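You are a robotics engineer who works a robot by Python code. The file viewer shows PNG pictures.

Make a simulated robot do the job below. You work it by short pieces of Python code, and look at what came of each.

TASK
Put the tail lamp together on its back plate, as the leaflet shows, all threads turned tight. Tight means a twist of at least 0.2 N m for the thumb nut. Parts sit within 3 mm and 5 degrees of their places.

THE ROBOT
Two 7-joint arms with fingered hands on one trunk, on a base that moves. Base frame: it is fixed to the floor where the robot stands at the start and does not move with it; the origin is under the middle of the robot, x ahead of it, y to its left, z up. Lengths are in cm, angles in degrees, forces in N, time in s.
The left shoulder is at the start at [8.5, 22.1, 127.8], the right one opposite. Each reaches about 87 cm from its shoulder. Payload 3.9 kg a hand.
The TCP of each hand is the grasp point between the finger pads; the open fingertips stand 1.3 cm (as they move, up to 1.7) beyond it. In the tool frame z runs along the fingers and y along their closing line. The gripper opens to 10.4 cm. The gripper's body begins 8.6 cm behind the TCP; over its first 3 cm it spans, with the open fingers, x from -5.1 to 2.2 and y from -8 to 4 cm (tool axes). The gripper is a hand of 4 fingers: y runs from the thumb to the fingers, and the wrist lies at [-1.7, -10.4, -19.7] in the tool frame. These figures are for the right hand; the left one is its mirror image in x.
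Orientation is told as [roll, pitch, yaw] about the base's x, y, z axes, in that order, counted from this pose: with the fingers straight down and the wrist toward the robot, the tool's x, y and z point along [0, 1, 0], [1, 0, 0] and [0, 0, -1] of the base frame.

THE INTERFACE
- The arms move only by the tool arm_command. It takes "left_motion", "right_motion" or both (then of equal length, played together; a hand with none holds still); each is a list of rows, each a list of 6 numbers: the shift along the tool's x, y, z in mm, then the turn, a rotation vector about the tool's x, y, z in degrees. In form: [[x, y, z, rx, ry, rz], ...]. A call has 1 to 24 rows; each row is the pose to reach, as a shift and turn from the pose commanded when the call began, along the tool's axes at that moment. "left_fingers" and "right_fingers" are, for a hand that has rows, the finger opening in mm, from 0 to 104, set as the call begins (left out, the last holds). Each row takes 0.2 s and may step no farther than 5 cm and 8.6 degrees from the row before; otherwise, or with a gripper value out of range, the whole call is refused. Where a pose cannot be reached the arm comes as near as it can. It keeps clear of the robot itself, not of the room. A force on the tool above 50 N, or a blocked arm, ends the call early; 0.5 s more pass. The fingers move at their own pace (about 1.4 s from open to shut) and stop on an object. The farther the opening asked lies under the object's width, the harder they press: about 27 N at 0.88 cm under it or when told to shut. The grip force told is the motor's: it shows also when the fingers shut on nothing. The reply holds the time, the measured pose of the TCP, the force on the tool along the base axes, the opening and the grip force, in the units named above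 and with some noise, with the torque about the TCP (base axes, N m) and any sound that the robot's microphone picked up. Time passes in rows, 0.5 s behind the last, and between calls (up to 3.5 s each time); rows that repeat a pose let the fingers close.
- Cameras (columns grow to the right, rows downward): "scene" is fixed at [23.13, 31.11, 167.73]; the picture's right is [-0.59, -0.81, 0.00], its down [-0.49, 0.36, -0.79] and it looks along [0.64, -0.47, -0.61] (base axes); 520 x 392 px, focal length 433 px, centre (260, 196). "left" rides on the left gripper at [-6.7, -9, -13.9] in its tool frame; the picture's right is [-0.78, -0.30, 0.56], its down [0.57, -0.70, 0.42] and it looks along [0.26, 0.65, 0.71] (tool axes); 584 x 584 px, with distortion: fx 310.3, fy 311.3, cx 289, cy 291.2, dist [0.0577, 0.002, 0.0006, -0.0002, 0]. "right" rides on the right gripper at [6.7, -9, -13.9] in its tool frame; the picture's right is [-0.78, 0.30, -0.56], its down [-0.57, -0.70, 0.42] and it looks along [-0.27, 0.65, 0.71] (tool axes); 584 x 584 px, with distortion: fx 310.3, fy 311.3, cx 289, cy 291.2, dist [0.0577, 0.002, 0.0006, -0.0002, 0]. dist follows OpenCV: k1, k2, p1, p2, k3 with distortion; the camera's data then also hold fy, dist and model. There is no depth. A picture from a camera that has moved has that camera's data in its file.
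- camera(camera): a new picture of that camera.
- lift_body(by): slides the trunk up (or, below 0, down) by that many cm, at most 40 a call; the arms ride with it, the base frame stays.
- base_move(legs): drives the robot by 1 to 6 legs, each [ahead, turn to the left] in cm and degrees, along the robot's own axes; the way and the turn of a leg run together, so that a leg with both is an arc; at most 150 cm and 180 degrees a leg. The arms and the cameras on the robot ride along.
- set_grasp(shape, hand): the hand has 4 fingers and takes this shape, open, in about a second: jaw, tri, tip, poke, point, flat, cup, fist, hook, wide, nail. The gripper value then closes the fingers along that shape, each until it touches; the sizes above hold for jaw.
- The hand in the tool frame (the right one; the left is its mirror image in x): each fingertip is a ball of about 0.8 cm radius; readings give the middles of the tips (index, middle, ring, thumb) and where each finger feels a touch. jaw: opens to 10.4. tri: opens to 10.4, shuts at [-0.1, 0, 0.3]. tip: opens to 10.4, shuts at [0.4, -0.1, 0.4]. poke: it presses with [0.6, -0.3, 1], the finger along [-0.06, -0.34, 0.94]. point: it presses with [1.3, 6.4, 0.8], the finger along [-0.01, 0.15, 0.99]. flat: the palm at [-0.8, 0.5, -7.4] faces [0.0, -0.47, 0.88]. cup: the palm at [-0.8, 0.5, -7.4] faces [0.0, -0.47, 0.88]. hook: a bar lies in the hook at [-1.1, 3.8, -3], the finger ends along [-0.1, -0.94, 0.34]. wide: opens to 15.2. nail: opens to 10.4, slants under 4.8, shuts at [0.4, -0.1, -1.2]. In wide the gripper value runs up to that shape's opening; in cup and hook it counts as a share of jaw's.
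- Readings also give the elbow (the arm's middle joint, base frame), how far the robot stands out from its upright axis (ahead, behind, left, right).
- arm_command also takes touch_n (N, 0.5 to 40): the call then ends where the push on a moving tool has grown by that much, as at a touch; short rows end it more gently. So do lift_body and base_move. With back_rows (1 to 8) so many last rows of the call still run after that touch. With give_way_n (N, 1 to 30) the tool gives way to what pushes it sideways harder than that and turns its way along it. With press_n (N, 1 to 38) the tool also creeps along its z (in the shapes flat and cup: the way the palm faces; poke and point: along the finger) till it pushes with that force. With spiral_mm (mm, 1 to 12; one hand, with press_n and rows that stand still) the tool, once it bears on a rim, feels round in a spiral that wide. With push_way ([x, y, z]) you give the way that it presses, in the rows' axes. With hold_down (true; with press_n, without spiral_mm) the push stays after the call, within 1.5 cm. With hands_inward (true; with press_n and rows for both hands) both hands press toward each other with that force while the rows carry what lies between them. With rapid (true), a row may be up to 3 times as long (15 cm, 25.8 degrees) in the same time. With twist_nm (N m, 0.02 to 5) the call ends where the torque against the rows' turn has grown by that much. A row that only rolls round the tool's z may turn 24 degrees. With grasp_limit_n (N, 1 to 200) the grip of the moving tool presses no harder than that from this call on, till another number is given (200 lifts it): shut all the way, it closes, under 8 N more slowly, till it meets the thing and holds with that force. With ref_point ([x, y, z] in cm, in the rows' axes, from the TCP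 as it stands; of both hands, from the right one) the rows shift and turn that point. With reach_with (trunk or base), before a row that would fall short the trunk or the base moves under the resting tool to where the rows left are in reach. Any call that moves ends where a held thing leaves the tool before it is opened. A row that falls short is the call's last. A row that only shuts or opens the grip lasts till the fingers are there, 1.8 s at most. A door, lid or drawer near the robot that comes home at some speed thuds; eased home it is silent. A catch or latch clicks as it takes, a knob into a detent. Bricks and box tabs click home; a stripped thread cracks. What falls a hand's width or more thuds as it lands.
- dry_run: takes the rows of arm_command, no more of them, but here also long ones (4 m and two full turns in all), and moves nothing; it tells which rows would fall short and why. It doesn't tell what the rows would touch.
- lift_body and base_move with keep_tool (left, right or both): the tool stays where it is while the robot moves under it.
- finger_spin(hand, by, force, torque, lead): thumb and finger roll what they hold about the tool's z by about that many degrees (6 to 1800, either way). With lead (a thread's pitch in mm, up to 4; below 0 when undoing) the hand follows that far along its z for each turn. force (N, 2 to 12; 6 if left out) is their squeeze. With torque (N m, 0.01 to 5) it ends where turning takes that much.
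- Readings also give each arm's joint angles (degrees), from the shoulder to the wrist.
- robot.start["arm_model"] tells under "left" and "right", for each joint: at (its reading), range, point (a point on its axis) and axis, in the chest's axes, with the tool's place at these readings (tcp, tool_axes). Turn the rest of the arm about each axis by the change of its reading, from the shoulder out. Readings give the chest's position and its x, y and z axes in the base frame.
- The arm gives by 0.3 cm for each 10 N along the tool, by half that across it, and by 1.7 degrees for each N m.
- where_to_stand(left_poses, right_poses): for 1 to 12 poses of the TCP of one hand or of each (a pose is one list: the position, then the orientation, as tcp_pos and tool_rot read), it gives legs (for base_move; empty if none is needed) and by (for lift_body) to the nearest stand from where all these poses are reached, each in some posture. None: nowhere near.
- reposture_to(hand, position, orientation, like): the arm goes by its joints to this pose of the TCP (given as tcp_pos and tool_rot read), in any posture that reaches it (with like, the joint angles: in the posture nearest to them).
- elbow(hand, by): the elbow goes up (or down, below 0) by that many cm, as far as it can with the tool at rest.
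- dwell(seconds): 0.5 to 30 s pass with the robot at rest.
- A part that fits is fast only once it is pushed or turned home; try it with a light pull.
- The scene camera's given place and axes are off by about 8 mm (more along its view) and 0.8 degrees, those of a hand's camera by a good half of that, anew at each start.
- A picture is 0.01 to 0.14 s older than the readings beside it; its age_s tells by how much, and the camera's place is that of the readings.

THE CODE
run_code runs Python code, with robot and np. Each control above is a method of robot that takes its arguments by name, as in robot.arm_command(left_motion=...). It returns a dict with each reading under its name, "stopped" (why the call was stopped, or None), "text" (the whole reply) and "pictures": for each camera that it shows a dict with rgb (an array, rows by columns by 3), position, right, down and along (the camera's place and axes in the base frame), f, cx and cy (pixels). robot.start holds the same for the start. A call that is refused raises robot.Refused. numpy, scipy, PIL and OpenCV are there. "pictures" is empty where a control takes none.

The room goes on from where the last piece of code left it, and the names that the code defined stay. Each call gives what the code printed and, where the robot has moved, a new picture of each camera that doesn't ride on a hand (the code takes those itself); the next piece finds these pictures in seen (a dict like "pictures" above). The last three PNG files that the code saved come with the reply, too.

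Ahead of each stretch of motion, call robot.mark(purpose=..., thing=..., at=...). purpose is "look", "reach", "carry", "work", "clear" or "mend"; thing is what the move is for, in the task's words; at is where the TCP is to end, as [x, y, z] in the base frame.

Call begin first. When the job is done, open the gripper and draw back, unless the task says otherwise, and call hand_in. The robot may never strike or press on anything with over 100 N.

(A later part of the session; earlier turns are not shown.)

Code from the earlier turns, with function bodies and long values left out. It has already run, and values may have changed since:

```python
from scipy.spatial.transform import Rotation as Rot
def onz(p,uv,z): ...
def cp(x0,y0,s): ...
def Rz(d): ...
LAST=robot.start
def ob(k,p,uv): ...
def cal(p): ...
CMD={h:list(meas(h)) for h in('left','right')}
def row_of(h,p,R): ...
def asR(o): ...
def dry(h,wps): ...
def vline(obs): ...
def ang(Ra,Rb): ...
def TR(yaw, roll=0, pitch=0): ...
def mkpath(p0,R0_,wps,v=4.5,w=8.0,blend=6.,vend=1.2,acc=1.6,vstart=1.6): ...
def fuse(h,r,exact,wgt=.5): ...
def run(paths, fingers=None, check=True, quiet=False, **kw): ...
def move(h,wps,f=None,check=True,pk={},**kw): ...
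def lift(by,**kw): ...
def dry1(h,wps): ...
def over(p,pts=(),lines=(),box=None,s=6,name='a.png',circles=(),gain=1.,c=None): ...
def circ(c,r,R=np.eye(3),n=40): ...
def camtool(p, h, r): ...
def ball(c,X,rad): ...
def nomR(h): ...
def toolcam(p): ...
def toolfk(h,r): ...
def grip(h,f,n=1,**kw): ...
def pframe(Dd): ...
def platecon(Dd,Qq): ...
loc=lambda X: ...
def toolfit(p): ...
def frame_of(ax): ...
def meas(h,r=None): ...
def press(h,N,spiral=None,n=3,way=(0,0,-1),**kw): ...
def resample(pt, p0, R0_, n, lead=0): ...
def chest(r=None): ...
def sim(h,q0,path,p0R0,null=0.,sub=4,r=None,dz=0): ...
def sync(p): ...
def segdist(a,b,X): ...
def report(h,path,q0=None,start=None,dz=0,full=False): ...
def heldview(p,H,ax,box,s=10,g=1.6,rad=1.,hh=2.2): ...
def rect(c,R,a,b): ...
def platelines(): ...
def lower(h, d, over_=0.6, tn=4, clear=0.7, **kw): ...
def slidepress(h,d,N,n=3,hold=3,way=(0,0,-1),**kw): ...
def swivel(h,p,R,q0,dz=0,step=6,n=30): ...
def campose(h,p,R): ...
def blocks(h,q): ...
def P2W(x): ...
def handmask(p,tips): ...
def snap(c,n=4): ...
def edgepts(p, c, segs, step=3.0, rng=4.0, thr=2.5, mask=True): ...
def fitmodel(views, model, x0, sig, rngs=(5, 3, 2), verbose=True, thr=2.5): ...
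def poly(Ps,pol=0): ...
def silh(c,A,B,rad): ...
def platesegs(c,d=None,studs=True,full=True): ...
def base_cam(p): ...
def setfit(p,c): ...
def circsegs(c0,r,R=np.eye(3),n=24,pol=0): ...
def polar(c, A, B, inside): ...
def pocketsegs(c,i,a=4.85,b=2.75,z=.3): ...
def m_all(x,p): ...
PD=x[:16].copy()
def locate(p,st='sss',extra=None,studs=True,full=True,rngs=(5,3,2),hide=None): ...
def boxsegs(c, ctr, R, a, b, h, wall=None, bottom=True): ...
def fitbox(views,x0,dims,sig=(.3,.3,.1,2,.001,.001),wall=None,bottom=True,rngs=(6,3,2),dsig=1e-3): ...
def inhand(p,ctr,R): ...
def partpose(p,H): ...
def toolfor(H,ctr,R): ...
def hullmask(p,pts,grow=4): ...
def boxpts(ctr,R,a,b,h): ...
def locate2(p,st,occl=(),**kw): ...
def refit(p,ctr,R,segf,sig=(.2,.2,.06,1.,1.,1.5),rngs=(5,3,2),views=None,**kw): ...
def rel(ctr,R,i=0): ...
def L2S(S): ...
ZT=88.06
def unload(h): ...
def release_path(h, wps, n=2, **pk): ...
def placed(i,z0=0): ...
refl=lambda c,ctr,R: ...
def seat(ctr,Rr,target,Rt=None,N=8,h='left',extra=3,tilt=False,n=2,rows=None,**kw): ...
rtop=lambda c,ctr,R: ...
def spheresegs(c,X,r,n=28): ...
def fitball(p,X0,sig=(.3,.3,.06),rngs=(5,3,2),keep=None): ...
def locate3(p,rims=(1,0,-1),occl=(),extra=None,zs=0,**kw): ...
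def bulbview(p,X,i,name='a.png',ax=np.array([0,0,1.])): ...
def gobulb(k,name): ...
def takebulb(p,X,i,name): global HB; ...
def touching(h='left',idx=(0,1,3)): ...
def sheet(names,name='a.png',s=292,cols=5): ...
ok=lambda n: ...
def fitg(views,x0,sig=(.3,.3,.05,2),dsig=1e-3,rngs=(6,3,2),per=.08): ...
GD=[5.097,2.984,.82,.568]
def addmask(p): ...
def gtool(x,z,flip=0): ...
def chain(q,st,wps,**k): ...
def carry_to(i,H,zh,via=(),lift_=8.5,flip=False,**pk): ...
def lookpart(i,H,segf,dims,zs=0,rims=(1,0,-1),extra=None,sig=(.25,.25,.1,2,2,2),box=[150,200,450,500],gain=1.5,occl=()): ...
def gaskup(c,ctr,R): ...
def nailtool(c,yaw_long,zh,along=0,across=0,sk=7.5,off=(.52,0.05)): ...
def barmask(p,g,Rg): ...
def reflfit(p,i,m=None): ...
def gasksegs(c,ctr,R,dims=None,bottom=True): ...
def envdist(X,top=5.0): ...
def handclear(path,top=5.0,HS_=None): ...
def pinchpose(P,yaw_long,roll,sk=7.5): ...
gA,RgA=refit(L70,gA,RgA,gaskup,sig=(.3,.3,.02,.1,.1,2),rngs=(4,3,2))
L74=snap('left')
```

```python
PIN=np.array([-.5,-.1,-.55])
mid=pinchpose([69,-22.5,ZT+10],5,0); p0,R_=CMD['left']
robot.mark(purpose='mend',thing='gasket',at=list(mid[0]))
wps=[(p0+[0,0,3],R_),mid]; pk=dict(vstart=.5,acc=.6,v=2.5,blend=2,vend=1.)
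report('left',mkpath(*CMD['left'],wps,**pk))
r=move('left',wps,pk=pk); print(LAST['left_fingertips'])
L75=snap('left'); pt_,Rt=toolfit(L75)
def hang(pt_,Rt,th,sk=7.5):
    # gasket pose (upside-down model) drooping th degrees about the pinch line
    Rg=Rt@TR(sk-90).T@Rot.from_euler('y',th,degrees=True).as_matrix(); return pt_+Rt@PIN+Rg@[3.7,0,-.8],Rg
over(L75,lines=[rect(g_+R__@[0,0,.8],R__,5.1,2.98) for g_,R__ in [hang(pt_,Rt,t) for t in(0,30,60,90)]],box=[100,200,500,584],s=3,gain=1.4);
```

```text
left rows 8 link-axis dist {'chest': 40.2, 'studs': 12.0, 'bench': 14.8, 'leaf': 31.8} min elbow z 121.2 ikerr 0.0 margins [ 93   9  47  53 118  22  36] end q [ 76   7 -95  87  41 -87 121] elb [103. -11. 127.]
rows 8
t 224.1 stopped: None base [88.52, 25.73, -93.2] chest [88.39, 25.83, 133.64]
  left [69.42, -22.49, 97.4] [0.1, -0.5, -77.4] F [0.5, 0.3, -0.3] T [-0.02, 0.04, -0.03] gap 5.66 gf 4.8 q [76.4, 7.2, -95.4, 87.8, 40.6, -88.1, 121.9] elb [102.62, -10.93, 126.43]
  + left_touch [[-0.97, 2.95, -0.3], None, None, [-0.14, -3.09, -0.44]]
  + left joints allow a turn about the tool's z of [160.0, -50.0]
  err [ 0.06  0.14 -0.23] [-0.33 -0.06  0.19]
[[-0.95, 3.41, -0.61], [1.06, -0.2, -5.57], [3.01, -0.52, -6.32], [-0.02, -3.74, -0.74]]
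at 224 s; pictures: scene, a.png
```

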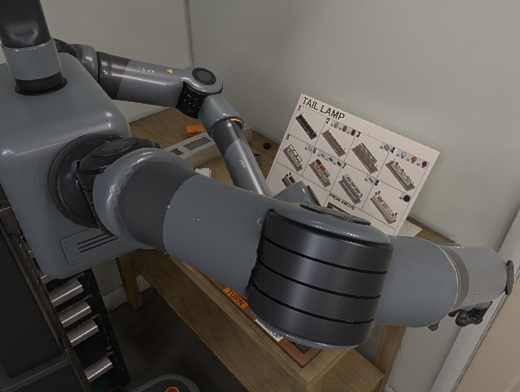

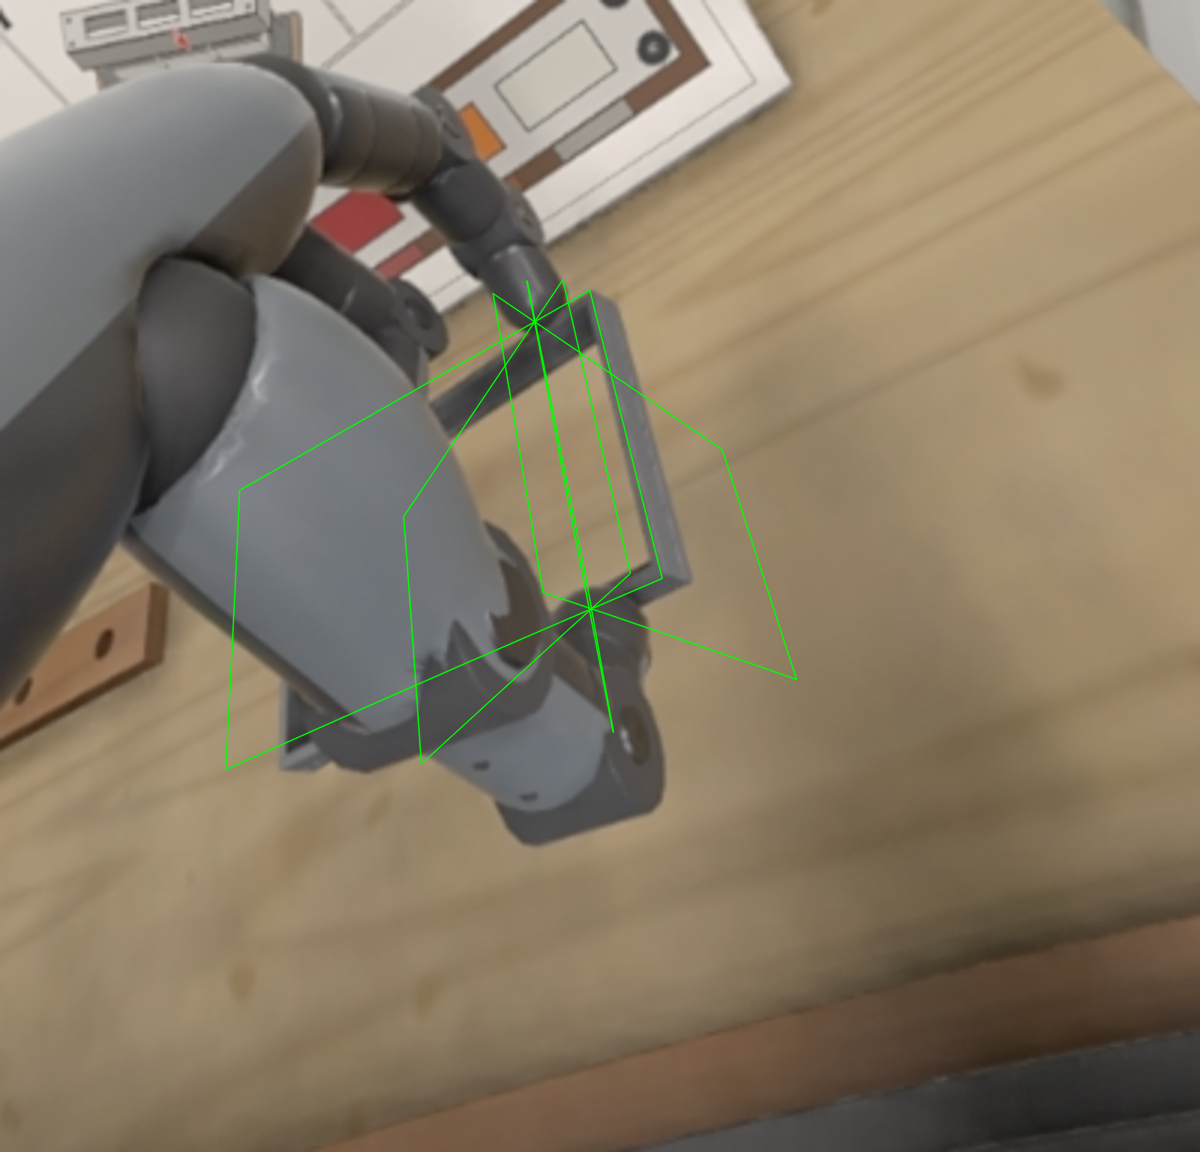

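```python
p0,R_=CMD['left']; tgt=np.array([73,-22.5,ZT+.08])
zs=[7.2,4.2,2.0,1.0,.55,.25,.08]; fr=[.25,.6,.9,1,1,1,1]
pt=[(np.r_[p0[:2]+(tgt[:2]-p0[:2])*f,ZT+z],R_) for z,f in zip(zs,fr)]
r=run({'left':pt},{'left':0},grasp_limit_n=2.5)
print(meas('left')[0]-[0,0,ZT],LAST['left_fingertips'])
L76=snap('left'); pt_,Rt=toolfit(L76); g,Rg=hang(pt_,Rt,0); g[2]=ZT; Rg=Rz(np.degrees(np.arctan2(Rg[1,0],Rg[0,0])))
g,Rg=refit(L76,g,Rg,gaskup,sig=(.3,.3,.05,1,1,2),rngs=(4,3,2)); print(g,np.degrees(Rot.from_matrix(Rg).as_rotvec()),inhand(L76,g,Rg)[0])
over(L76,lines=L2S(gaskup(cal(L76),g,Rg)),box=[160,240,400,480],s=4,gain=1.5);
```

```text
t 225.8 stopped: None base [88.52, 25.73, -93.1] chest [88.44, 25.96, 133.66]
  left [72.91, -22.56, 88.32] [0.0, -0.2, -77.7] F [1.6, 0.2, 8.4] T [0.13, 0.06, -0.02] gap 5.65 gf 2.0 q [69.6, 7.3, -104.4, 82.0, 34.2, -79.0, 125.5] elb [103.71, -10.15, 122.65]
  + left_touch [[-1.0, 2.92, -0.66], None, None, [-0.21, -3.42, -0.06]]
  + left joints allow a turn about the tool's z of [150.0, -50.0]
  err [-0.08 -0.11  0.22] [-0.18 -0.15 -0.33]
[ 72.92 -22.61   0.3 ] [[-0.97, 3.51, -0.55], [1.17, -0.26, -5.17], [3.05, -0.57, -5.9], [-0.08, -3.67, -0.69]]
  fit n=164 inl=161 med=0.19 x [-0.007, -0.007, -0.01, 0.133, 0.002, 0.55] sd [0.02, 0.02, 0.03, 0.34, 0.24, 0.17]
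[ 76.09 -22.32  88.05] [ 0.13 -0.    5.28] [3.16 0.39 0.32]
at 226 s; pictures: scene, a.png
```

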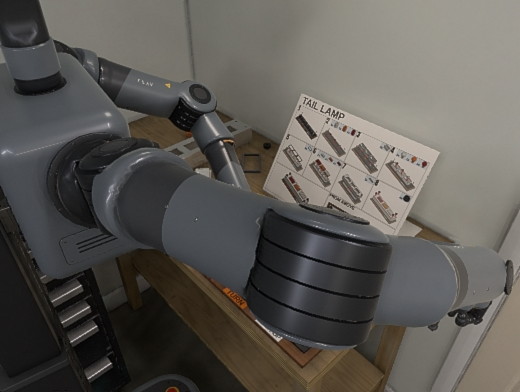

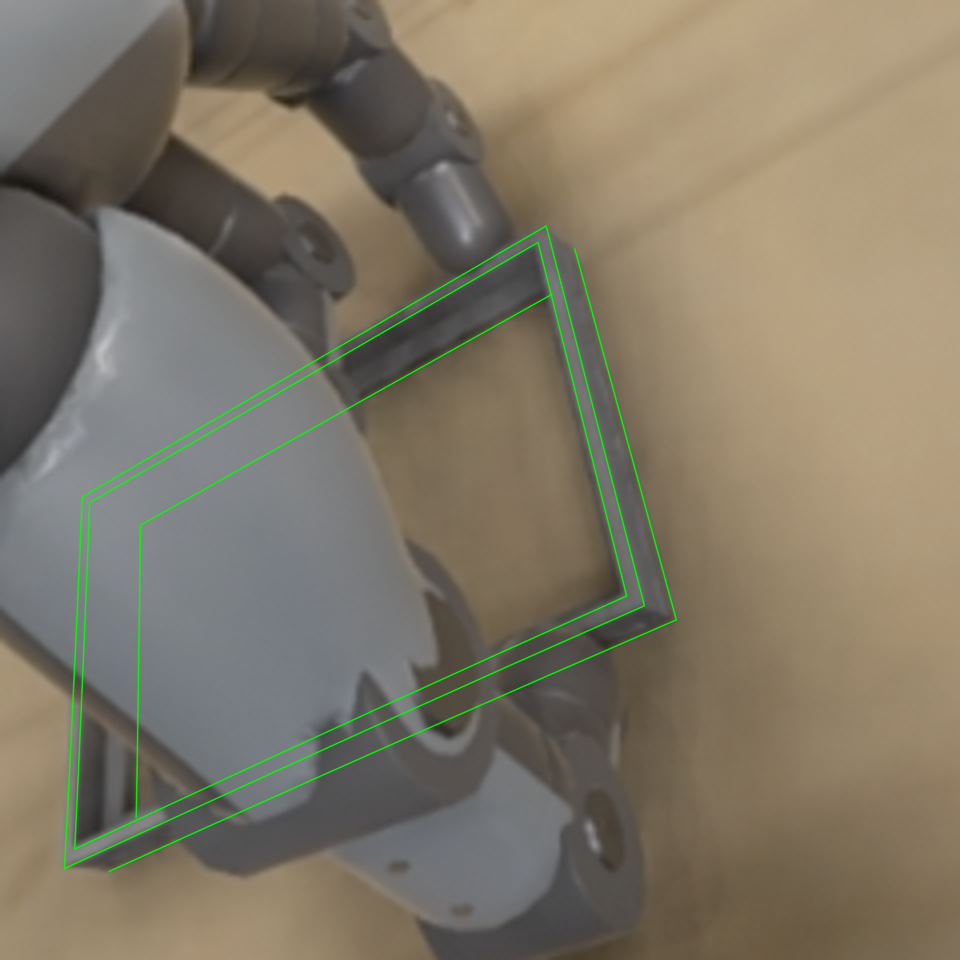

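```python
PIN=np.array([-.53,-.08,-.58])
p0,R_=CMD['left']; Pp=p0+R_@PIN; print(Pp)
for yl,P1,roll in[(-20,[75,-22,ZT+9.7],80),(-20,[75,-22,ZT+9.7],88),(-25,[75,-21.5,ZT+9.7],88)]:
    wps=[pinchpose(Pp+[0,0,2.5],4,6),pinchpose([73.3,-22.3,ZT+7.8],(yl+5)/2,roll*.5),pinchpose(P1,yl,roll)]
    pk=dict(vstart=1.5,acc=2,v=4.5,w=8.4,blend=4,vend=2.2)
    pt=mkpath(*CMD['left'],wps,**pk); q=report('left',pt); handclear(pt[2:])
    print(robot.dry_run(left_motion=[row_of('left',p,R) for p,R in pt])['text'][:200])
    E=np.array([P1[0],P1[1],ZT+.3]); ax=Rz(yl)@[1,0,0]
    pt2=[pinchpose(E+8.6*(-np.cos(np.radians(t))*ax+[0,0,np.sin(np.radians(t))])+[0,0,.8*(t-90)/90],yl,roll*min(1,(180-t)/75)) for t in np.arange(96,181,6)]
    report('left',pt2,q0=q,start=pt[-1]); handclear(pt2)
```

```text
[ 72.43 -22.59  88.83]
left rows 12 link-axis dist {'chest': 22.5, 'studs': 9.8, 'bench': 6.8, 'leaf': 18.1} min elbow z 110.8 ikerr 0.0 margins [ 90  33  43  41 131  36  24] end q [ 24  31 -65  82 -16  16 140] elb [121.   3. 111.]
  hand clearance {'table': 5.1, 'refl': 4.9, 'board': 4.7, 'stud': 5.8, 'leaf': 6.7, 'wall': 25.9}
every row is in reach
left fingertips at the last pose, as now bent (base frame): [[73.8, -25.4, 97.5], [79.6, -23.2, 96.7], [80.8, -23.1, 95.0], [76.3, -18.6, 97.4]]
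left rows 15 link-axis dist {'chest': 22.3, 'studs': 10.0, 'bench': 6.0, 'leaf': 16.9} min elbow z 110.7 ikerr 0.0 margins [ 75  45  11  42 140  70  18] end q [  94   22 -135  100   23  -44  138] elb [109. -13. 136.]
  hand clearance {'table': 2.3, 'refl': 5.7, 'board': 6.0, 'stud': 6.0, 'leaf': 4.7, 'wall': 23.4}
left rows 13 link-axis dist {'chest': 19.9, 'studs': 8.4, 'bench': 4.2, 'leaf': 16.7} min elbow z 108.9 ikerr 0.0 margins [ 86  33  43  41 131  36  21] end q [ 20  26 -59  76 -17  25 140] elb [119.   5. 109.]
  hand clearance {'table': 3.9, 'refl': 4.9, 'board': 4.6, 'stud': 5.1, 'leaf': 6.1, 'wall': 25.7}
every row is in reach
left fingertips at the last pose, as now bent (base frame): [[73.8, -25.4, 97.5], [79.4, -23.2, 96.0], [80.4, -22.9, 94.2], [76.3, -18.6, 97.4]]
left rows 15 link-axis dist {'chest': 19.9, 'studs': 8.8, 'bench': 3.4, 'leaf': 15.5} min elbow z 108.9 ikerr 0.0 margins [ 70  41   6  42 136  73  11] end q [  99   18 -140  100   22  -41  145] elb [106. -13. 138.]
  hand clearance {'table': 2.3, 'refl': 5.7, 'board': 5.2, 'stud': 5.8, 'leaf': 4.7, 'wall': 23.2}
left rows 13 link-axis dist {'chest': 23.0, 'studs': 9.9, 'bench': 4.1, 'leaf': 15.4} min elbow z 110.6 ikerr 0.0 margins [ 92  33  43  41 131  36  26] end q [ 26  28 -66  75  -8  28 137] elb [120.   2. 111.]
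  hand clearance {'table': 3.9, 'refl': 4.9, 'board': 4.6, 'stud': 6.3, 'leaf': 5.8, 'wall': 25.5}
every row is in reach
left fingertips at the last pose, as now bent (base frame): [[73.5, -24.8, 97.5], [79.3, -23.0, 96.1], [80.3, -22.9, 94.2], [76.6, -18.2, 97.4]]
left rows 15 link-axis dist {'chest': 23.0, 'studs': 10.3, 'bench': 3.4, 'leaf': 14.2} min elbow z 110.6 ikerr 0.0 margins [ 69  40   4  44 141  77  15] end q [ 100   17 -142   99   17  -37  146] elb [106. -13. 138.]
  hand clearance {'table': 2.3, 'refl': 5.6, 'board': 5.7, 'stud': 7.3, 'leaf': 4.3, 'wall': 22.4}
at 226 s; pictures: scene
```

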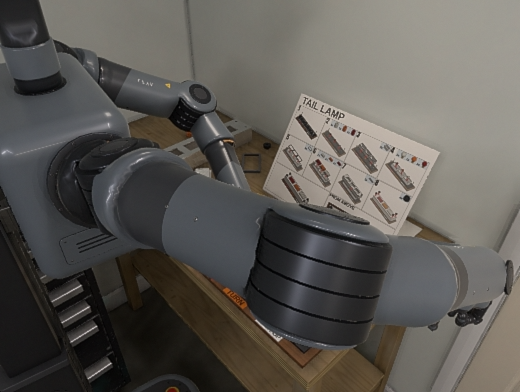

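```python
yl,P1,roll=-22,[75,-21.8,ZT+9.7],79
wps=[pinchpose(Pp+[0,0,2.5],4,6),pinchpose([73.3,-22.3,ZT+7.8],(yl+5)/2,roll*.5),pinchpose(P1,yl,roll)]
robot.mark(purpose='mend',thing='gasket',at=list(wps[-1][0]))
r=move('left',wps,pk=pk); print(LAST['left_fingertips'])
L77=snap('left'); pt_,Rt=toolfit(L77)
over(L77,lines=[rect(g_+R__@[0,0,.8],R__,5.1,2.98) for g_,R__ in [hang(pt_,Rt,t) for t in(0,20,40)]],box=[100,200,500,584],s=3,gain=1.4);
```

```text
rows 12
t 228.6 stopped: None base [88.52, 25.73, -93.2] chest [88.4, 25.71, 133.96]
  left [74.55, -21.61, 96.89] [-78.6, 7.4, -110.2] F [-0.7, 0.2, 0.1] T [0.0, -0.02, -0.01] gap 5.68 gf 2.1 q [26.5, 32.3, -67.2, 82.0, -14.8, 17.2, 139.4] elb [121.37, 2.41, 111.68]
  + left_touch [[-1.08, 2.81, -0.28], None, None, [-0.21, -3.05, -0.43]]
  + left joints allow a turn about the tool's z of [70.0, -60.0]
  err [-0.13  0.08 -0.24] [-0.04 -0.06  0.27]
[[-0.97, 3.45, -0.57], [1.17, -0.26, -5.17], [3.05, -0.57, -5.9], [-0.1, -3.72, -0.72]]
at 229 s; pictures: scene, a.png
```

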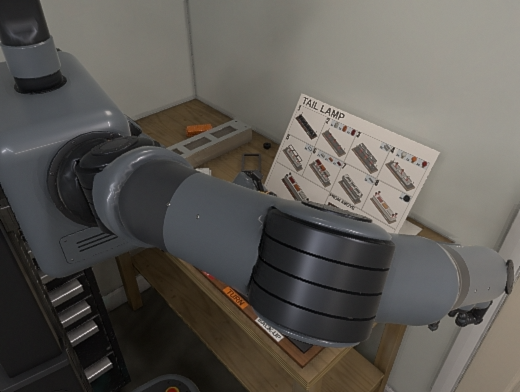

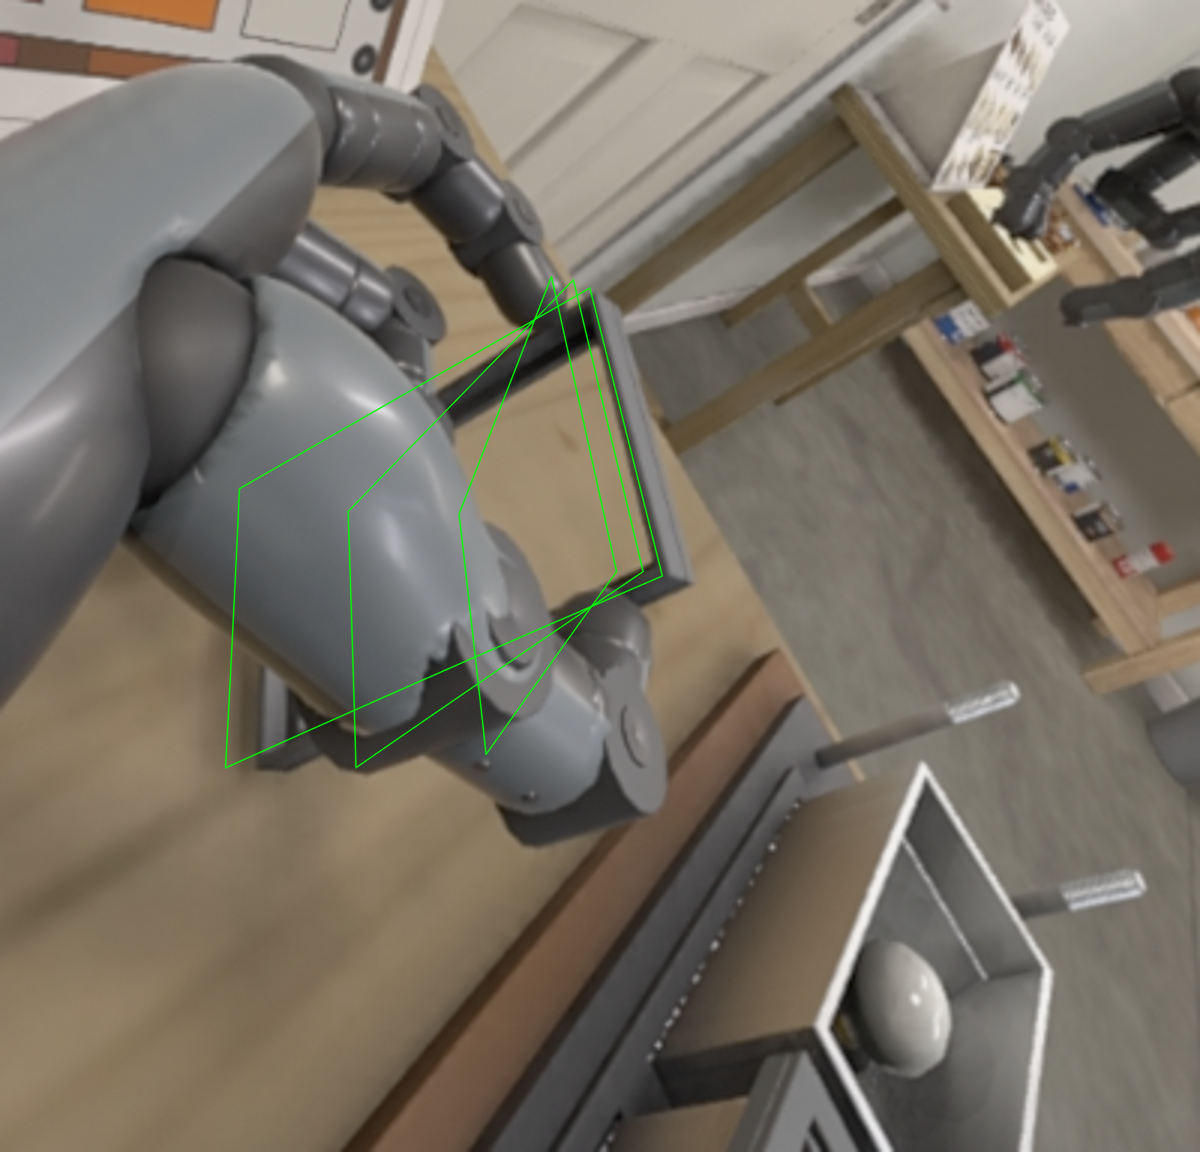

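```python
g,Rg=hang(pt_,Rt,4)
def gaskup2(c,ctr,R):
    a,b,hh,w=GD; W=lambda x,y,z: ctr+R@np.array([x,y,z])
    return [(W(-a,-b,hh),W(-a,b,hh)),(W(-a,-b,0),W(-a,b,0)),(W(-a,-b,hh),W(a,-b,hh)),(W(-a+w,-b+w,0),W(a-w,-b+w,0)),(W(a,-b,hh),W(a,b,hh)),(W(-a,b,0),W(a,b,0))]
L77['mask']=hullmask(L77,[pt_+Rt@np.array(t) for t in [(0,-3.7,-.7),(0,-5,-3),(1,-5,-3),(-1,-5,-3)]],12)|L77['mask']&(np.arange(584)[None,:]>215)|(L77['mask']&(np.arange(584)[:,None]<430))
g,Rg=refit(L77,g,Rg,gaskup2,sig=(.2,.2,.2,3,3,2),rngs=(3,2)); print(Rg.T@(pt_+Rt@PIN-g),'angle',np.degrees(np.arcsin(-Rg[2,0])),'lowest',min(p[2] for p in boxpts(g,Rg,*GD[:3]))-ZT)
over(L77,lines=L2S(gaskup2(cal(L77),g,Rg)),box=[160,240,400,480],s=4,gain=1.5)
p0,R_=CMD['left']; Pp=p0+R_@PIN; ax=Rz(yl)@[1,0,0]; low=min(p[2] for p in boxpts(g,Rg,*GD[:3]))-ZT; L_=8.8; th0=83
E=Pp-[0,0,low]-L_*(-np.cos(np.radians(th0))*ax+[0,0,np.sin(np.radians(th0))])
arc=lambda t:E+L_*(-np.cos(np.radians(t))*ax+[0,0,np.sin(np.radians(t))])
pt=[pinchpose(Pp-[0,0,low*.6],yl,roll),pinchpose(arc(83),yl,roll),pinchpose(arc(83),yl,roll)]+[pinchpose(arc(t),yl,ro) for t,ro in [(87,79),(93,78),(100,76),(108,72),(115,68),(120,65)]]
report('left',pt); handclear(pt)
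```

```text
fit n=76 inl=75 med=0.19 x [0.042, 0.084, 0.058, 0.187, 1.226, 0.361] sd [0.07, 0.02, 0.06, 0.27, 0.42, 0.53]
[-3.66 -0.11  0.71] angle 84.12904417645028 lowest 0.6593548070395343
left rows 9 link-axis dist {'chest': 23.5, 'studs': 10.0, 'bench': 6.4, 'leaf': 16.8} min elbow z 111.4 ikerr 0.0 margins [ 92  54  72  57 145  96  27] end q [ 34  43 -74  86 -18  11 144] elb [125.  -0. 116.]
  hand clearance {'table': 4.4, 'refl': 6.5, 'board': 6.0, 'stud': 6.2, 'leaf': 4.8, 'wall': 23.2}
at 229 s; pictures: a.png
```

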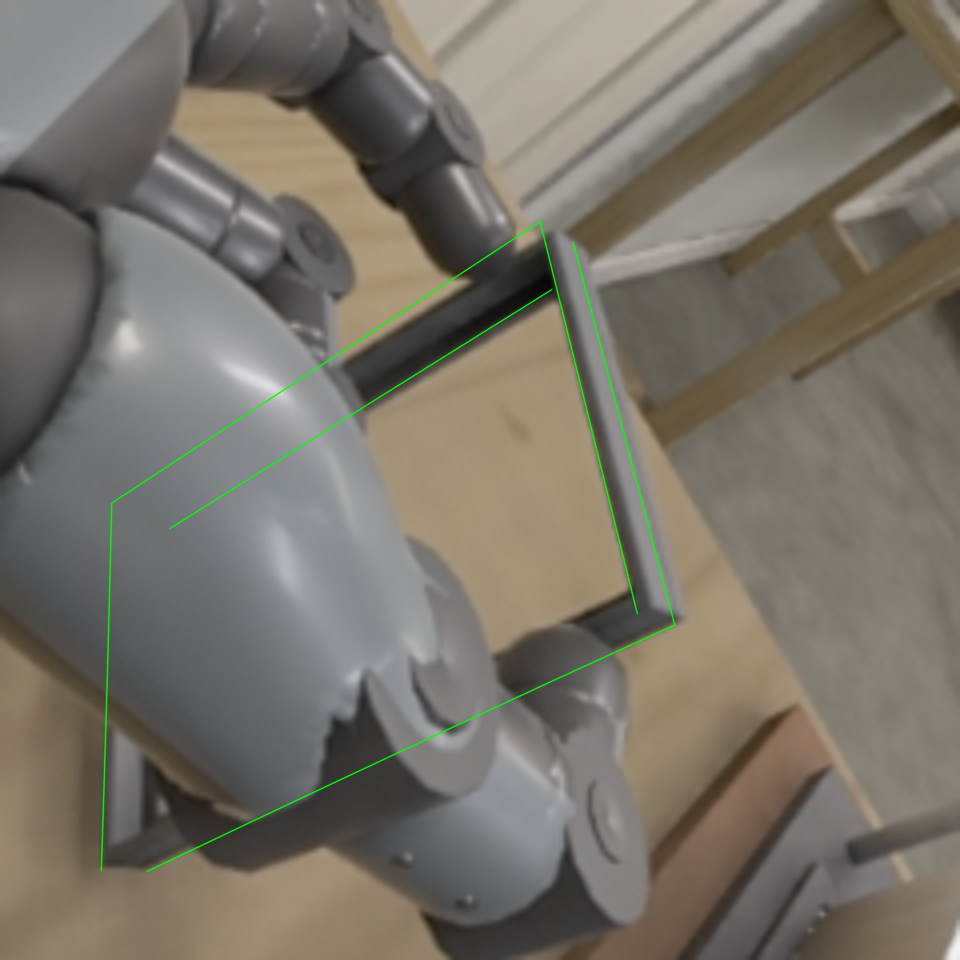

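```python
up=np.array([0,0,low])
pt=[(p0,R_)]*3+[pinchpose(arc(t)+up,yl,ro) for t,ro in [(87,79),(93,78),(100,76),(108,72),(115,68),(120,65)]]
robot.mark(purpose='mend',thing='gasket',at=list(pt[-1][0]-up))
r=run({'left':pt},None,press_n=1.5,push_way=[float(x) for x in R_.T@np.array([0,0,-1.])]); print(LAST['left_fingertips'])
L78=snap('left'); pt_,Rt=toolfit(L78); print('pinch',pt_+Rt@PIN-[0,0,ZT],'planned',arc(120)-[0,0,ZT])
over(L78,lines=[rect(g_+R__@[0,0,.8],R__,5.1,2.98) for g_,R__ in [hang(pt_,Rt,t) for t in(20,55,80)]],box=[100,200,500,584],s=3,gain=1.4);
```

```text
t 230.9 stopped: stopped in row 9 (left hand): the held thing left the tool; the commanded pose is now the measured one base [88.52, 25.73, -93.2] chest [88.37, 25.73, 133.96]
  left [78.92, -23.35, 95.49] [-68.5, 7.1, -109.1] F [0.4, -0.2, -0.4] T [-0.01, -0.02, 0.0] gap 4.55 gf 0.1 q [32.1, 40.9, -72.2, 85.0, -16.7, 13.9, 142.5] elb [124.69, 0.21, 115.23]
  + left joints allow a turn about the tool's z of [80.0, -60.0]
  + stopped in row 9 (left hand) the held thing left the tool; the commanded pose is now the measured one
[[-0.98, 2.9, -1.27], [1.11, -0.26, -4.64], [2.96, -0.72, -5.4], [-0.15, -3.2, -1.25]]
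pinch [ 79.18 -23.47   8.22] planned [ 80.01 -23.81   7.81]
at 231 s; pictures: scene, a.png
```

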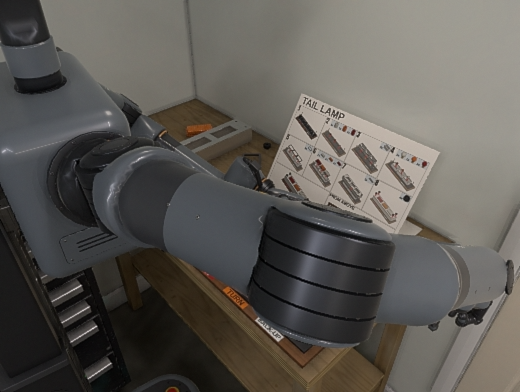

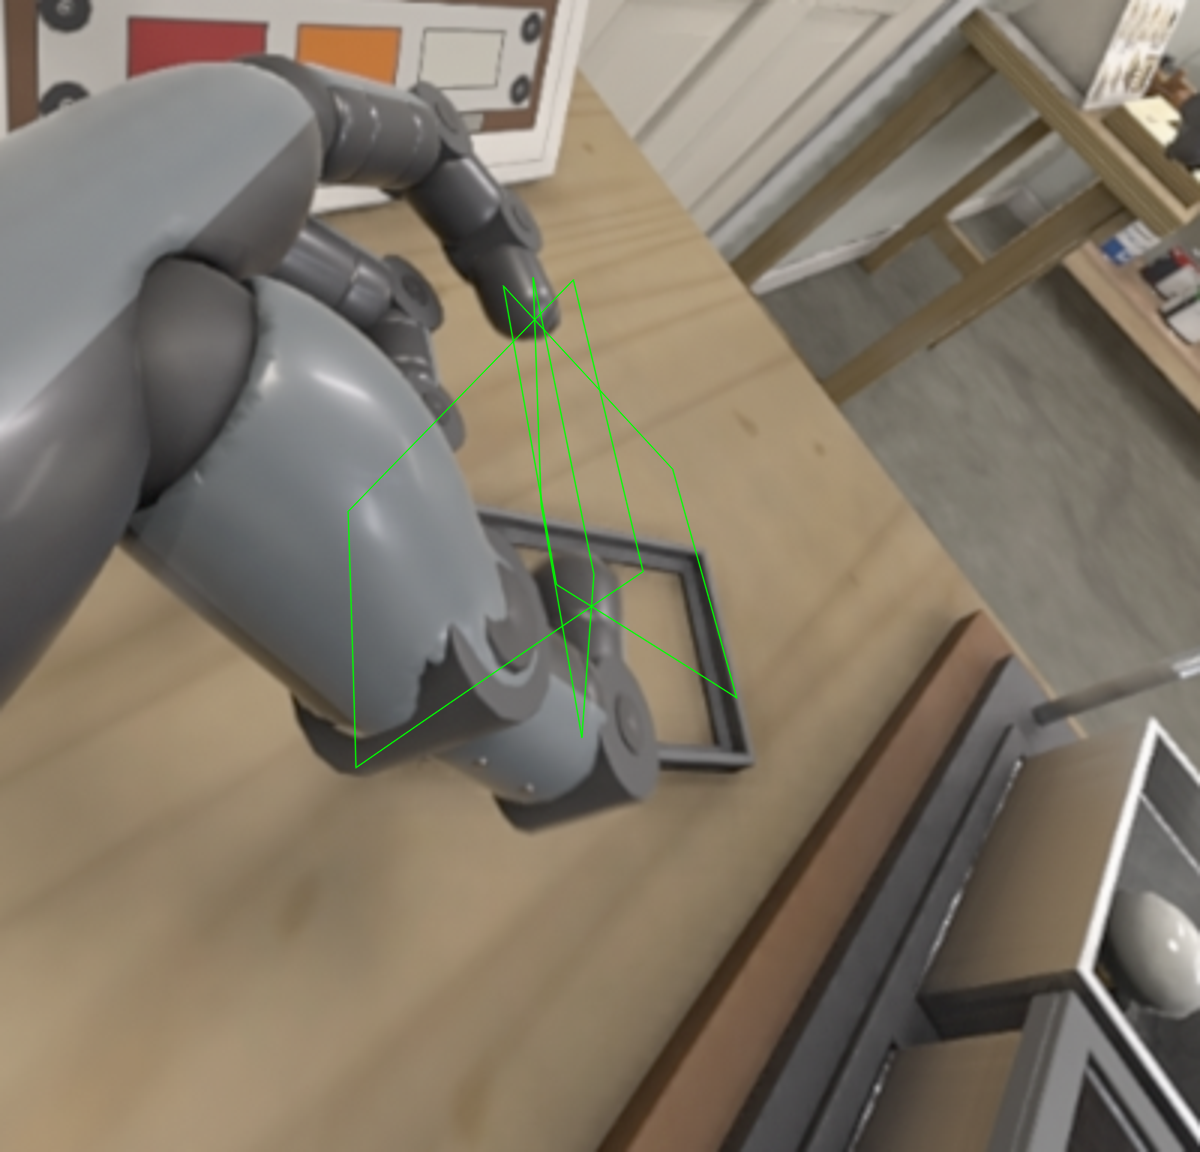

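```python
f=cp(100,200,3); c=cal(L78)
cs=np.array([onz(c,f(*u),ZT+.82) for u in [(704,548),(755,760),(480,507)]]); print(cs)
ay=cs[1]-cs[0]; ay/=np.linalg.norm(ay); ya=np.degrees(np.arctan2(ay[1],ay[0]))-90; ctr=(cs[0]+cs[1])/2+Rz(ya)@[5.1,0,0]; print(ctr,ya)
def gaskup3(c,ctr,R):
    a,b,hh,w=GD; W=lambda x,y,z: ctr+R@np.array([x,y,z])
    return poly([W(x,y,hh) for x,y in[(a,b),(-a,b),(-a,-b),(a,-b)]])+[(W(-a+w,-b+w,0),W(-a+w,b-w,0)),(W(-a+w,-b+w,0),W(a-w,-b+w,0))]
gA,RgA=refit(L78,np.r_[ctr[:2],ZT],Rz(ya),gaskup3,sig=(.3,.3,.02,.1,.1,2),rngs=(3,2,2)); ya=np.degrees(np.arctan2(RgA[1,0],RgA[0,0])); print(gA,ya)
over(L78,lines=L2S(gaskup3(cal(L78),gA,RgA)),box=[200,330,380,490],s=6,gain=1.5)
axA=Rz(ya)@[1,0,0]; P0=gA-3.6*axA; P0[2]=ZT+.87
for pre in(-20,-25,-30):
    st=pinchpose(P0,ya,pre); p0,R_=CMD['left']
    pt=mkpath(p0,R_,[pinchpose(P0+[5,-1,9],ya-5,25),(st[0]+[0,0,3.5],st[1]),st]); q=report('left',pt); handclear(pt)
    print(robot.dry_run(left_motion=[row_of('left',p,R) for p,R in pt])['text'][:150])
    pt=mkpath(*st,[pinchpose(P0+[0,0,3],ya,pre+6),pinchpose([P0[0]+3,-22,ZT+8.5],-15,30),pinchpose([76,-21.8,ZT+9],-22,83)]); report('left',pt,q0=q,start=st); handclear(pt)
```

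```text
[[ 68.26 -21.45  88.88]
 [ 70.79 -16.15  88.88]
 [ 75.44 -24.89  88.88]]
[ 74.12 -21.    88.88] -25.54985515098477
  fit n=46 inl=40 med=0.15 x [0.165, -0.072, -0.001, 0.01, -0.002, -0.863] sd [0.03, 0.02, 0.02, 0.1, 0.1, 0.34]
[ 74.29 -21.07  88.06] -26.4127954258582
left rows 15 link-axis dist {'chest': 28.8, 'studs': 14.2, 'bench': 9.8, 'leaf': 17.7} min elbow z 115.9 ikerr 0.0 margins [51  4  8 37 99 65 17] end q [ 112  -18 -138   86   64  -49  127] elb [ 88.  -5. 137.]
  hand clearance {'table': 1.9, 'refl': 0.3, 'board': -0.2, 'stud': 3.0, 'leaf': 5.5, 'wall': 23.7}
every row is in reach
left fingertips at the last pose, as now bent (base frame): [[70.5, -19.9, 89.4], [71.4, -19.2, 93.3], [73.0, -19.3, 94.6], [71.
left rows 16 link-axis dist {'chest': 20.1, 'studs': 9.5, 'bench': 5.2, 'leaf': 16.5} min elbow z 109.3 ikerr 0.0 margins [ 53   7   9  40 102  67   1] end q [ 19  27 -57  75 -30  26 148] elb [120.   5. 109.]
  hand clearance {'table': 3.3, 'refl': 2.0, 'board': 1.3, 'stud': 4.2, 'leaf': 5.9, 'wall': 25.6}
left rows 15 link-axis dist {'chest': 28.9, 'studs': 14.2, 'bench': 9.9, 'leaf': 17.8} min elbow z 116.0 ikerr 0.3 margins [49  1  8 36 93 61 17] end q [ 112  -22 -138   83   69  -53  122] elb [ 87.  -4. 137.]
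  hand clearance {'table': 1.8, 'refl': -0.2, 'board': -0.3, 'stud': 2.0, 'leaf': 5.5, 'wall': 23.7}
every row is in reach
left fingertips at the last pose, as now bent (base frame): [[70.4, -19.9, 89.4], [71.1, -19.0, 93.2], [72.5, -19.0, 94.7], [71.
left rows 17 link-axis dist {'chest': 20.1, 'studs': 9.5, 'bench': 5.2, 'leaf': 16.5} min elbow z 109.3 ikerr 0.0 margins [52  3 10 39 96 63  1] end q [ 19  27 -57  75 -30  26 148] elb [120.   5. 109.]
  hand clearance {'table': 3.2, 'refl': 1.4, 'board': 1.1, 'stud': 3.0, 'leaf': 5.9, 'wall': 25.6}
left rows 16 link-axis dist {'chest': 28.9, 'studs': 13.1, 'bench': 9.9, 'leaf': 17.7} min elbow z 115.9 ikerr 0.9 margins [49  1 10 36 89 54 17] end q [ 108  -22 -136   79   70  -60  115] elb [ 88.  -4. 135.]
  hand clearance {'table': 1.7, 'refl': -1.3, 'board': -0.4, 'stud': 1.3, 'leaf': 5.5, 'wall': 23.7}
every row is in reach
left fingertips at the last pose, as now bent (base frame): [[70.4, -19.9, 89.4], [70.7, -18.9, 93.2], [72.1, -18.8, 94.8], [71.
left rows 17 link-axis dist {'chest': 20.1, 'studs': 9.5, 'bench': 5.2, 'leaf': 16.5} min elbow z 109.3 ikerr 0.0 margins [56  4 12 39 95 55  1] end q [ 19  27 -57  75 -30  26 148] elb [120.   5. 109.]
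  hand clearance {'table': 3.1, 'refl': 0.7, 'board': 1.1, 'stud': 2.0, 'leaf': 5.9, 'wall': 25.6}
at 232 s; pictures: scene, a.png
```

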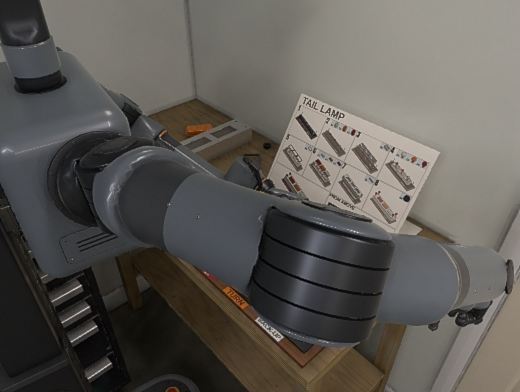

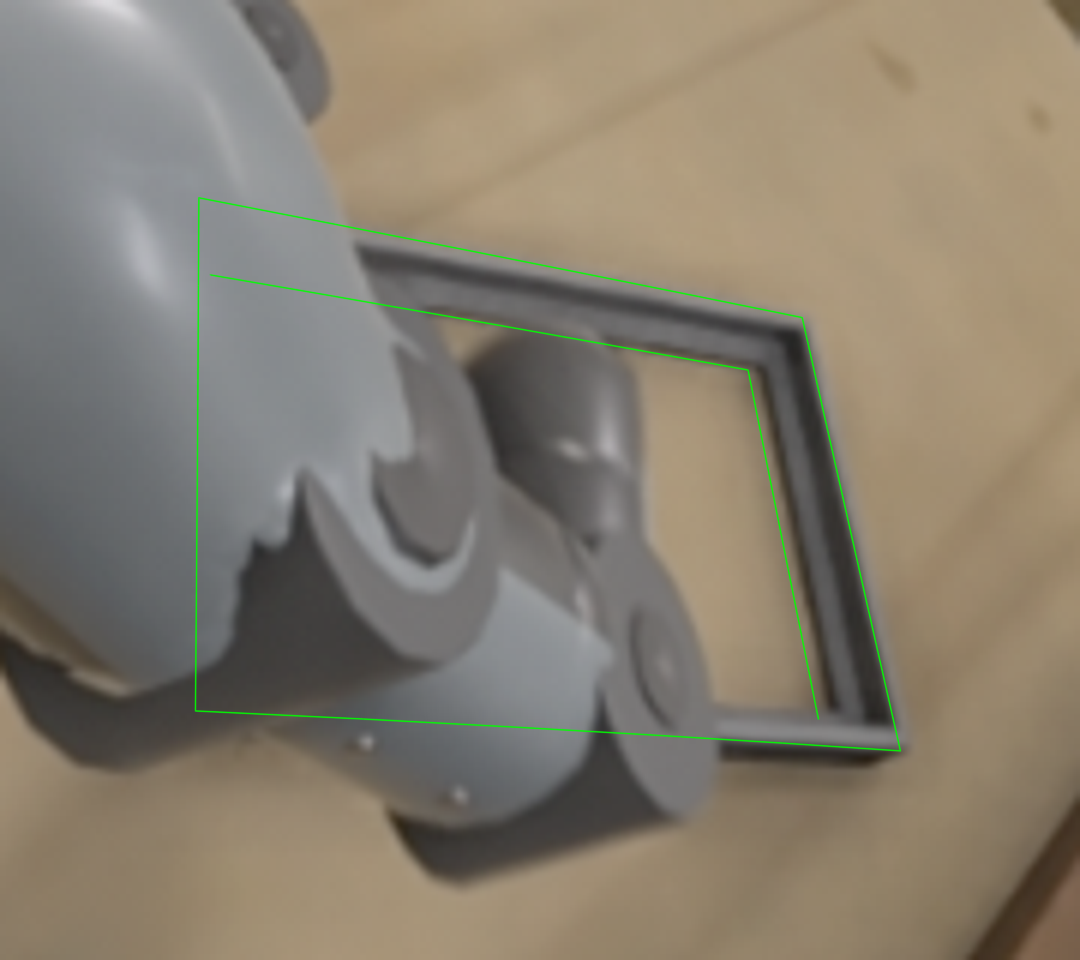

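```python
print(PD)
pre=-15; st=pinchpose(P0,ya,pre); p0,R_=CMD['left']
pt1=mkpath(p0,R_,[pinchpose(P0+[4,-2,9],ya,25),(st[0]+[0,0,2.5],st[1])],w=8.4); q=report('left',pt1); handclear(pt1+[st])
print(robot.dry_run(left_motion=[row_of('left',p,R) for p,R in pt1+[st]])['text'][:150])
for yl in(-22,-30):
    pt=mkpath(*st,[pinchpose(P0+[0,-.5,4],ya,pre+3),pinchpose([P0[0]+2,-21.5,ZT+8.8],yl,25),pinchpose([75,-21,ZT+9.2],yl,85)]); report('left',pt,q0=q,start=st); handclear(pt[3:])
```

```text
[ 3.51  4.39  6.01 -0.75 18.59  2.6   0.29  6.78 11.   19.95  4.18 21.45  6.15 -5.48 -0.79  0.  ]
left rows 13 link-axis dist {'chest': 28.9, 'studs': 14.2, 'bench': 9.9, 'leaf': 17.8} min elbow z 116.0 ikerr 0.0 margins [ 59  14  13  38 108  63  17] end q [ 110   -8 -132   92   55  -51  128] elb [ 92.  -8. 139.]
  hand clearance {'table': 2.0, 'refl': 0.8, 'board': -0.1, 'stud': 4.0, 'leaf': 5.5, 'wall': 23.7}
every row is in reach
left fingertips at the last pose, as now bent (base frame): [[70.5, -19.9, 89.5], [71.7, -19.4, 93.2], [73.4, -19.5, 94.5], [71.
left rows 16 link-axis dist {'chest': 20.3, 'studs': 8.5, 'bench': 4.6, 'leaf': 17.1} min elbow z 109.4 ikerr 0.0 margins [ 58  14  12  40 109  64   9] end q [ 20  27 -60  76 -22  25 143] elb [120.   5. 109.]
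  hand clearance {'table': 3.8, 'refl': 4.1, 'board': 4.9, 'stud': 5.2, 'leaf': 6.6, 'wall': 26.5}
left rows 16 link-axis dist {'chest': 26.5, 'studs': 11.5, 'bench': 4.6, 'leaf': 14.5} min elbow z 112.9 ikerr 0.0 margins [ 58  14  12  41 109  64  22] end q [ 32  31 -74  74  -3  30 135] elb [120.  -0. 113.]
  hand clearance {'table': 3.8, 'refl': 4.3, 'board': 6.2, 'stud': 8.2, 'leaf': 5.5, 'wall': 25.1}
at 232 s; pictures: scene
```

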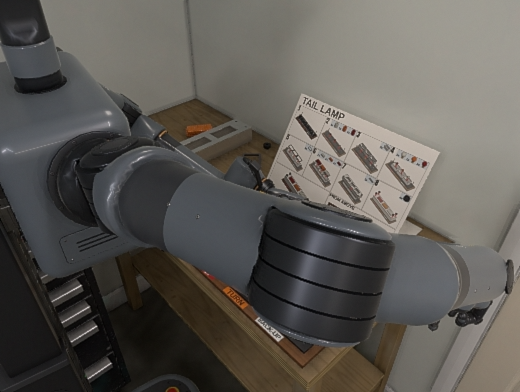

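```python
robot.mark(purpose='mend',thing='gasket',at=list(st[0]))
r=run({'left':pt1},{'left':67}); print(LAST['left_fingertips'])
L79=snap('left'); gA,RgA=refit(L79,gA,RgA,gaskup,sig=(.3,.3,.02,.1,.1,2),rngs=(4,3,2)); ya=np.degrees(np.arctan2(RgA[1,0],RgA[0,0])); print(gA,ya)
over(L79,lines=L2S(gaskup(cal(L79),gA,RgA)),box=[120,200,480,560],s=3,gain=1.4);
```

```text
t 235.7 stopped: None base [88.52, 25.73, -93.2] chest [88.43, 25.81, 134.1]
  left [71.67, -19.7, 90.99] [15.0, -2.1, -108.9] F [-0.3, -0.1, 0.4] T [0.0, 0.01, -0.01] gap 6.7 gf 0.0 q [91.6, 2.4, -120.5, 91.4, 42.7, -67.6, 114.3] elb [98.68, -11.2, 132.57]
  + left joints allow a turn about the tool's z of [70.0, -50.0]
  err [0.12 0.05 0.07] [-0.23 -0.13  0.26]
[[-1.14, 3.99, 0.14], [1.11, -0.26, -4.64], [2.96, -0.72, -5.4], [-0.02, -4.19, 0.0]]
  fit n=159 inl=154 med=0.17 x [-0.099, 0.016, 0.015, -0.033, 0.034, 0.155] sd [0.01, 0.02, 0.02, 0.09, 0.1, 0.16]
[ 74.19 -21.05  88.07] -26.257989708791015
at 236 s; pictures: scene, a.png
```

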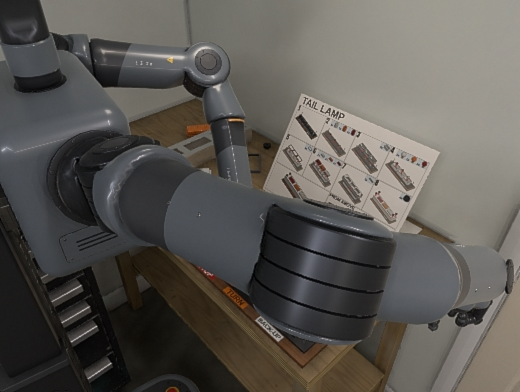

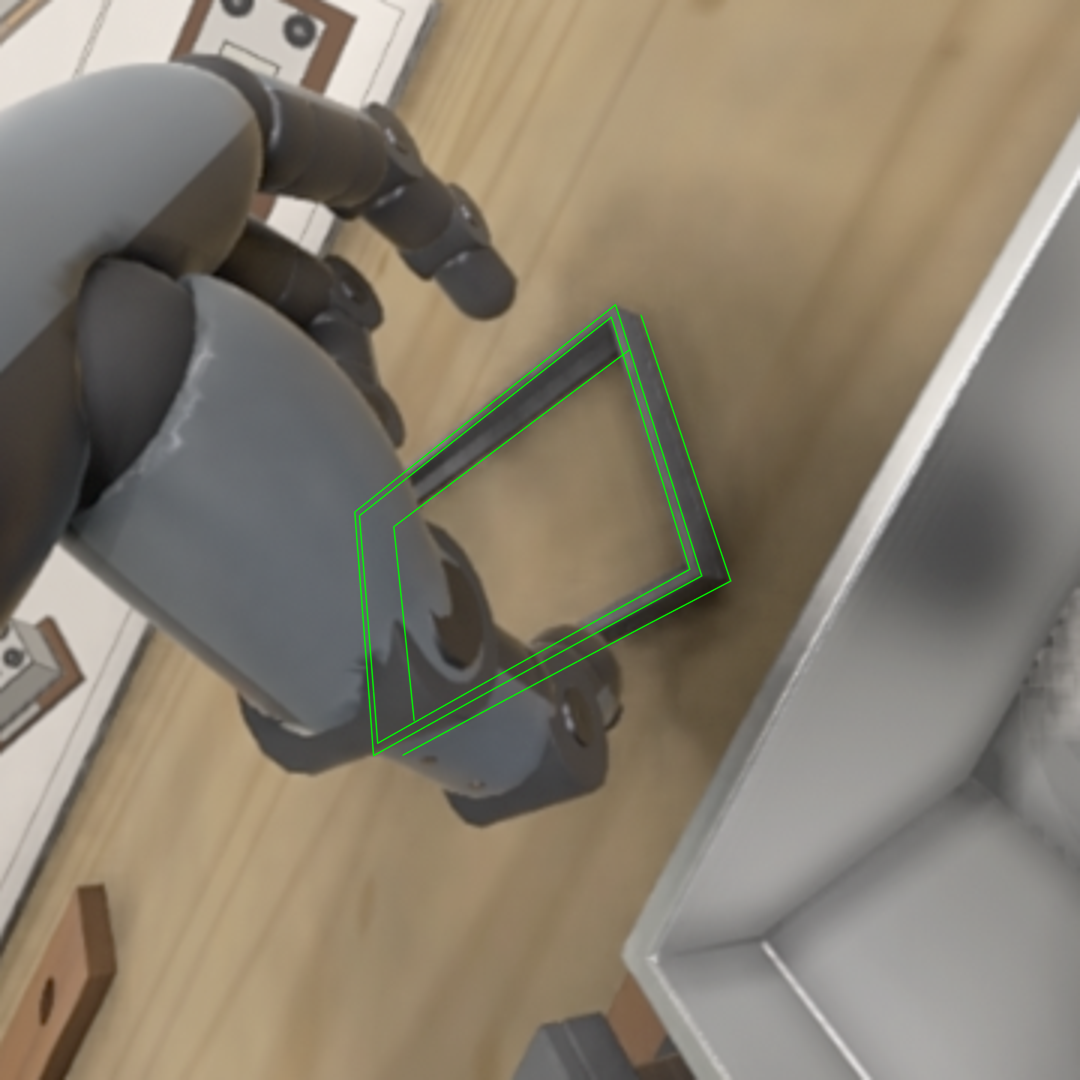

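```python
axA=Rz(ya)@[1,0,0]; P0=gA-3.6*axA; P0[2]=ZT+.87; st=pinchpose(P0,ya,pre)
zt=st[1][:,2]; pre_=st[0]-zt*.68   # where the open tips stand on the bench
r=move('left',[(pre_+[0,0,.6],st[1]),(pre_-[0,0,.05],st[1])],touch_n=4,pk=dict(v=.6,vend=.25,blend=.3,acc=.15,vstart=.6))
a,Ra=meas('left'); print(a-pre_)
p0,R_=CMD['left']; d=st[0]-[0,0,.22]-a; print(d)
r=run({'left':[(p0+d*.3,R_),(p0+d*.6,R_),(p0+d*.85,R_),(p0+d,R_),(p0+d,R_),(p0+d,R_)]},{'left':0},grasp_limit_n=3.5)
a,Ra=meas('left'); print(a+Ra@PIN-[0,0,ZT],LAST['left_fingertips'])
L80=snap('left'); gA,RgA=refit(L80,gA,RgA,gaskup,sig=(.3,.3,.02,.1,.1,2),rngs=(4,3,2)); print(RgA.T@(a+Ra@PIN-gA))
over(L80,lines=L2S(gaskup(cal(L80),gA,RgA)),box=[160,240,400,480],s=4,gain=1.5);
```

```text
rows 5
t 237.6 stopped: stopped in row 5 (left hand): the force on the tool changed by as much as was asked; the commanded pose now lies on the row's line, as far along as the tool got base [88.52, 25.73, -93.2] chest [88.42, 25.89, 133.87]
  left [71.39, -19.61, 89.33] [15.0, -2.1, -108.8] F [-0.4, 0.6, 0.9] T [0.0, -0.01, 0.01] gap 6.69 gf 0.1 q [86.8, 1.7, -119.5, 87.8, 39.8, -68.6, 112.1] elb [99.41, -10.87, 129.74]
  + left_touch [None, None, None, [-0.37, -4.51, 1.06]]
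  + left joints allow a turn about the tool's z of [70.0, -40.0]
  + stopped in row 5 (left hand) the force on the tool changed by as much as was asked; the commanded pose now lies on the row's line, as far along as the tool got
[-0.11 -0.07  0.14]
[ 0.27 -0.   -1.02]
t 238.9 stopped: None base [88.52, 25.73, -93.2] chest [88.39, 25.88, 133.7]
  left [71.6, -19.8, 88.42] [14.9, -2.1, -108.8] F [0.5, 1.7, 4.8] T [0.06, 0.01, -0.04] gap 5.44 gf 3.3 q [83.1, 2.7, -117.9, 86.9, 36.8, -70.0, 110.1] elb [100.0, -10.64, 128.25]
  + left_mean force [-0.61, 0.66, 4.74]
  + left_touch [[-1.03, 2.88, -0.68], None, None, [-0.15, -3.17, -0.51]]
  + right_mean force [-0.26, -0.2, 0.03]
  + left joints allow a turn about the tool's z of [80.0, -40.0]
  err [0.01 0.16 0.06] [-0.02  0.    0.06]
[ 70.97 -19.3    0.71] [[-1.01, 3.44, -0.81], [1.11, -0.34, -5.15], [3.01, -0.72, -5.96], [-0.04, -3.54, -0.91]]
  fit n=103 inl=73 med=0.54 x [-0.102, 0.13, -0.005, 0.022, 0.012, -2.915] sd [0.02, 0.02, 0.02, 0.1, 0.1, 0.22]
[-3.51 -0.1   0.7 ]
at 239 s; pictures: scene, a.png
```

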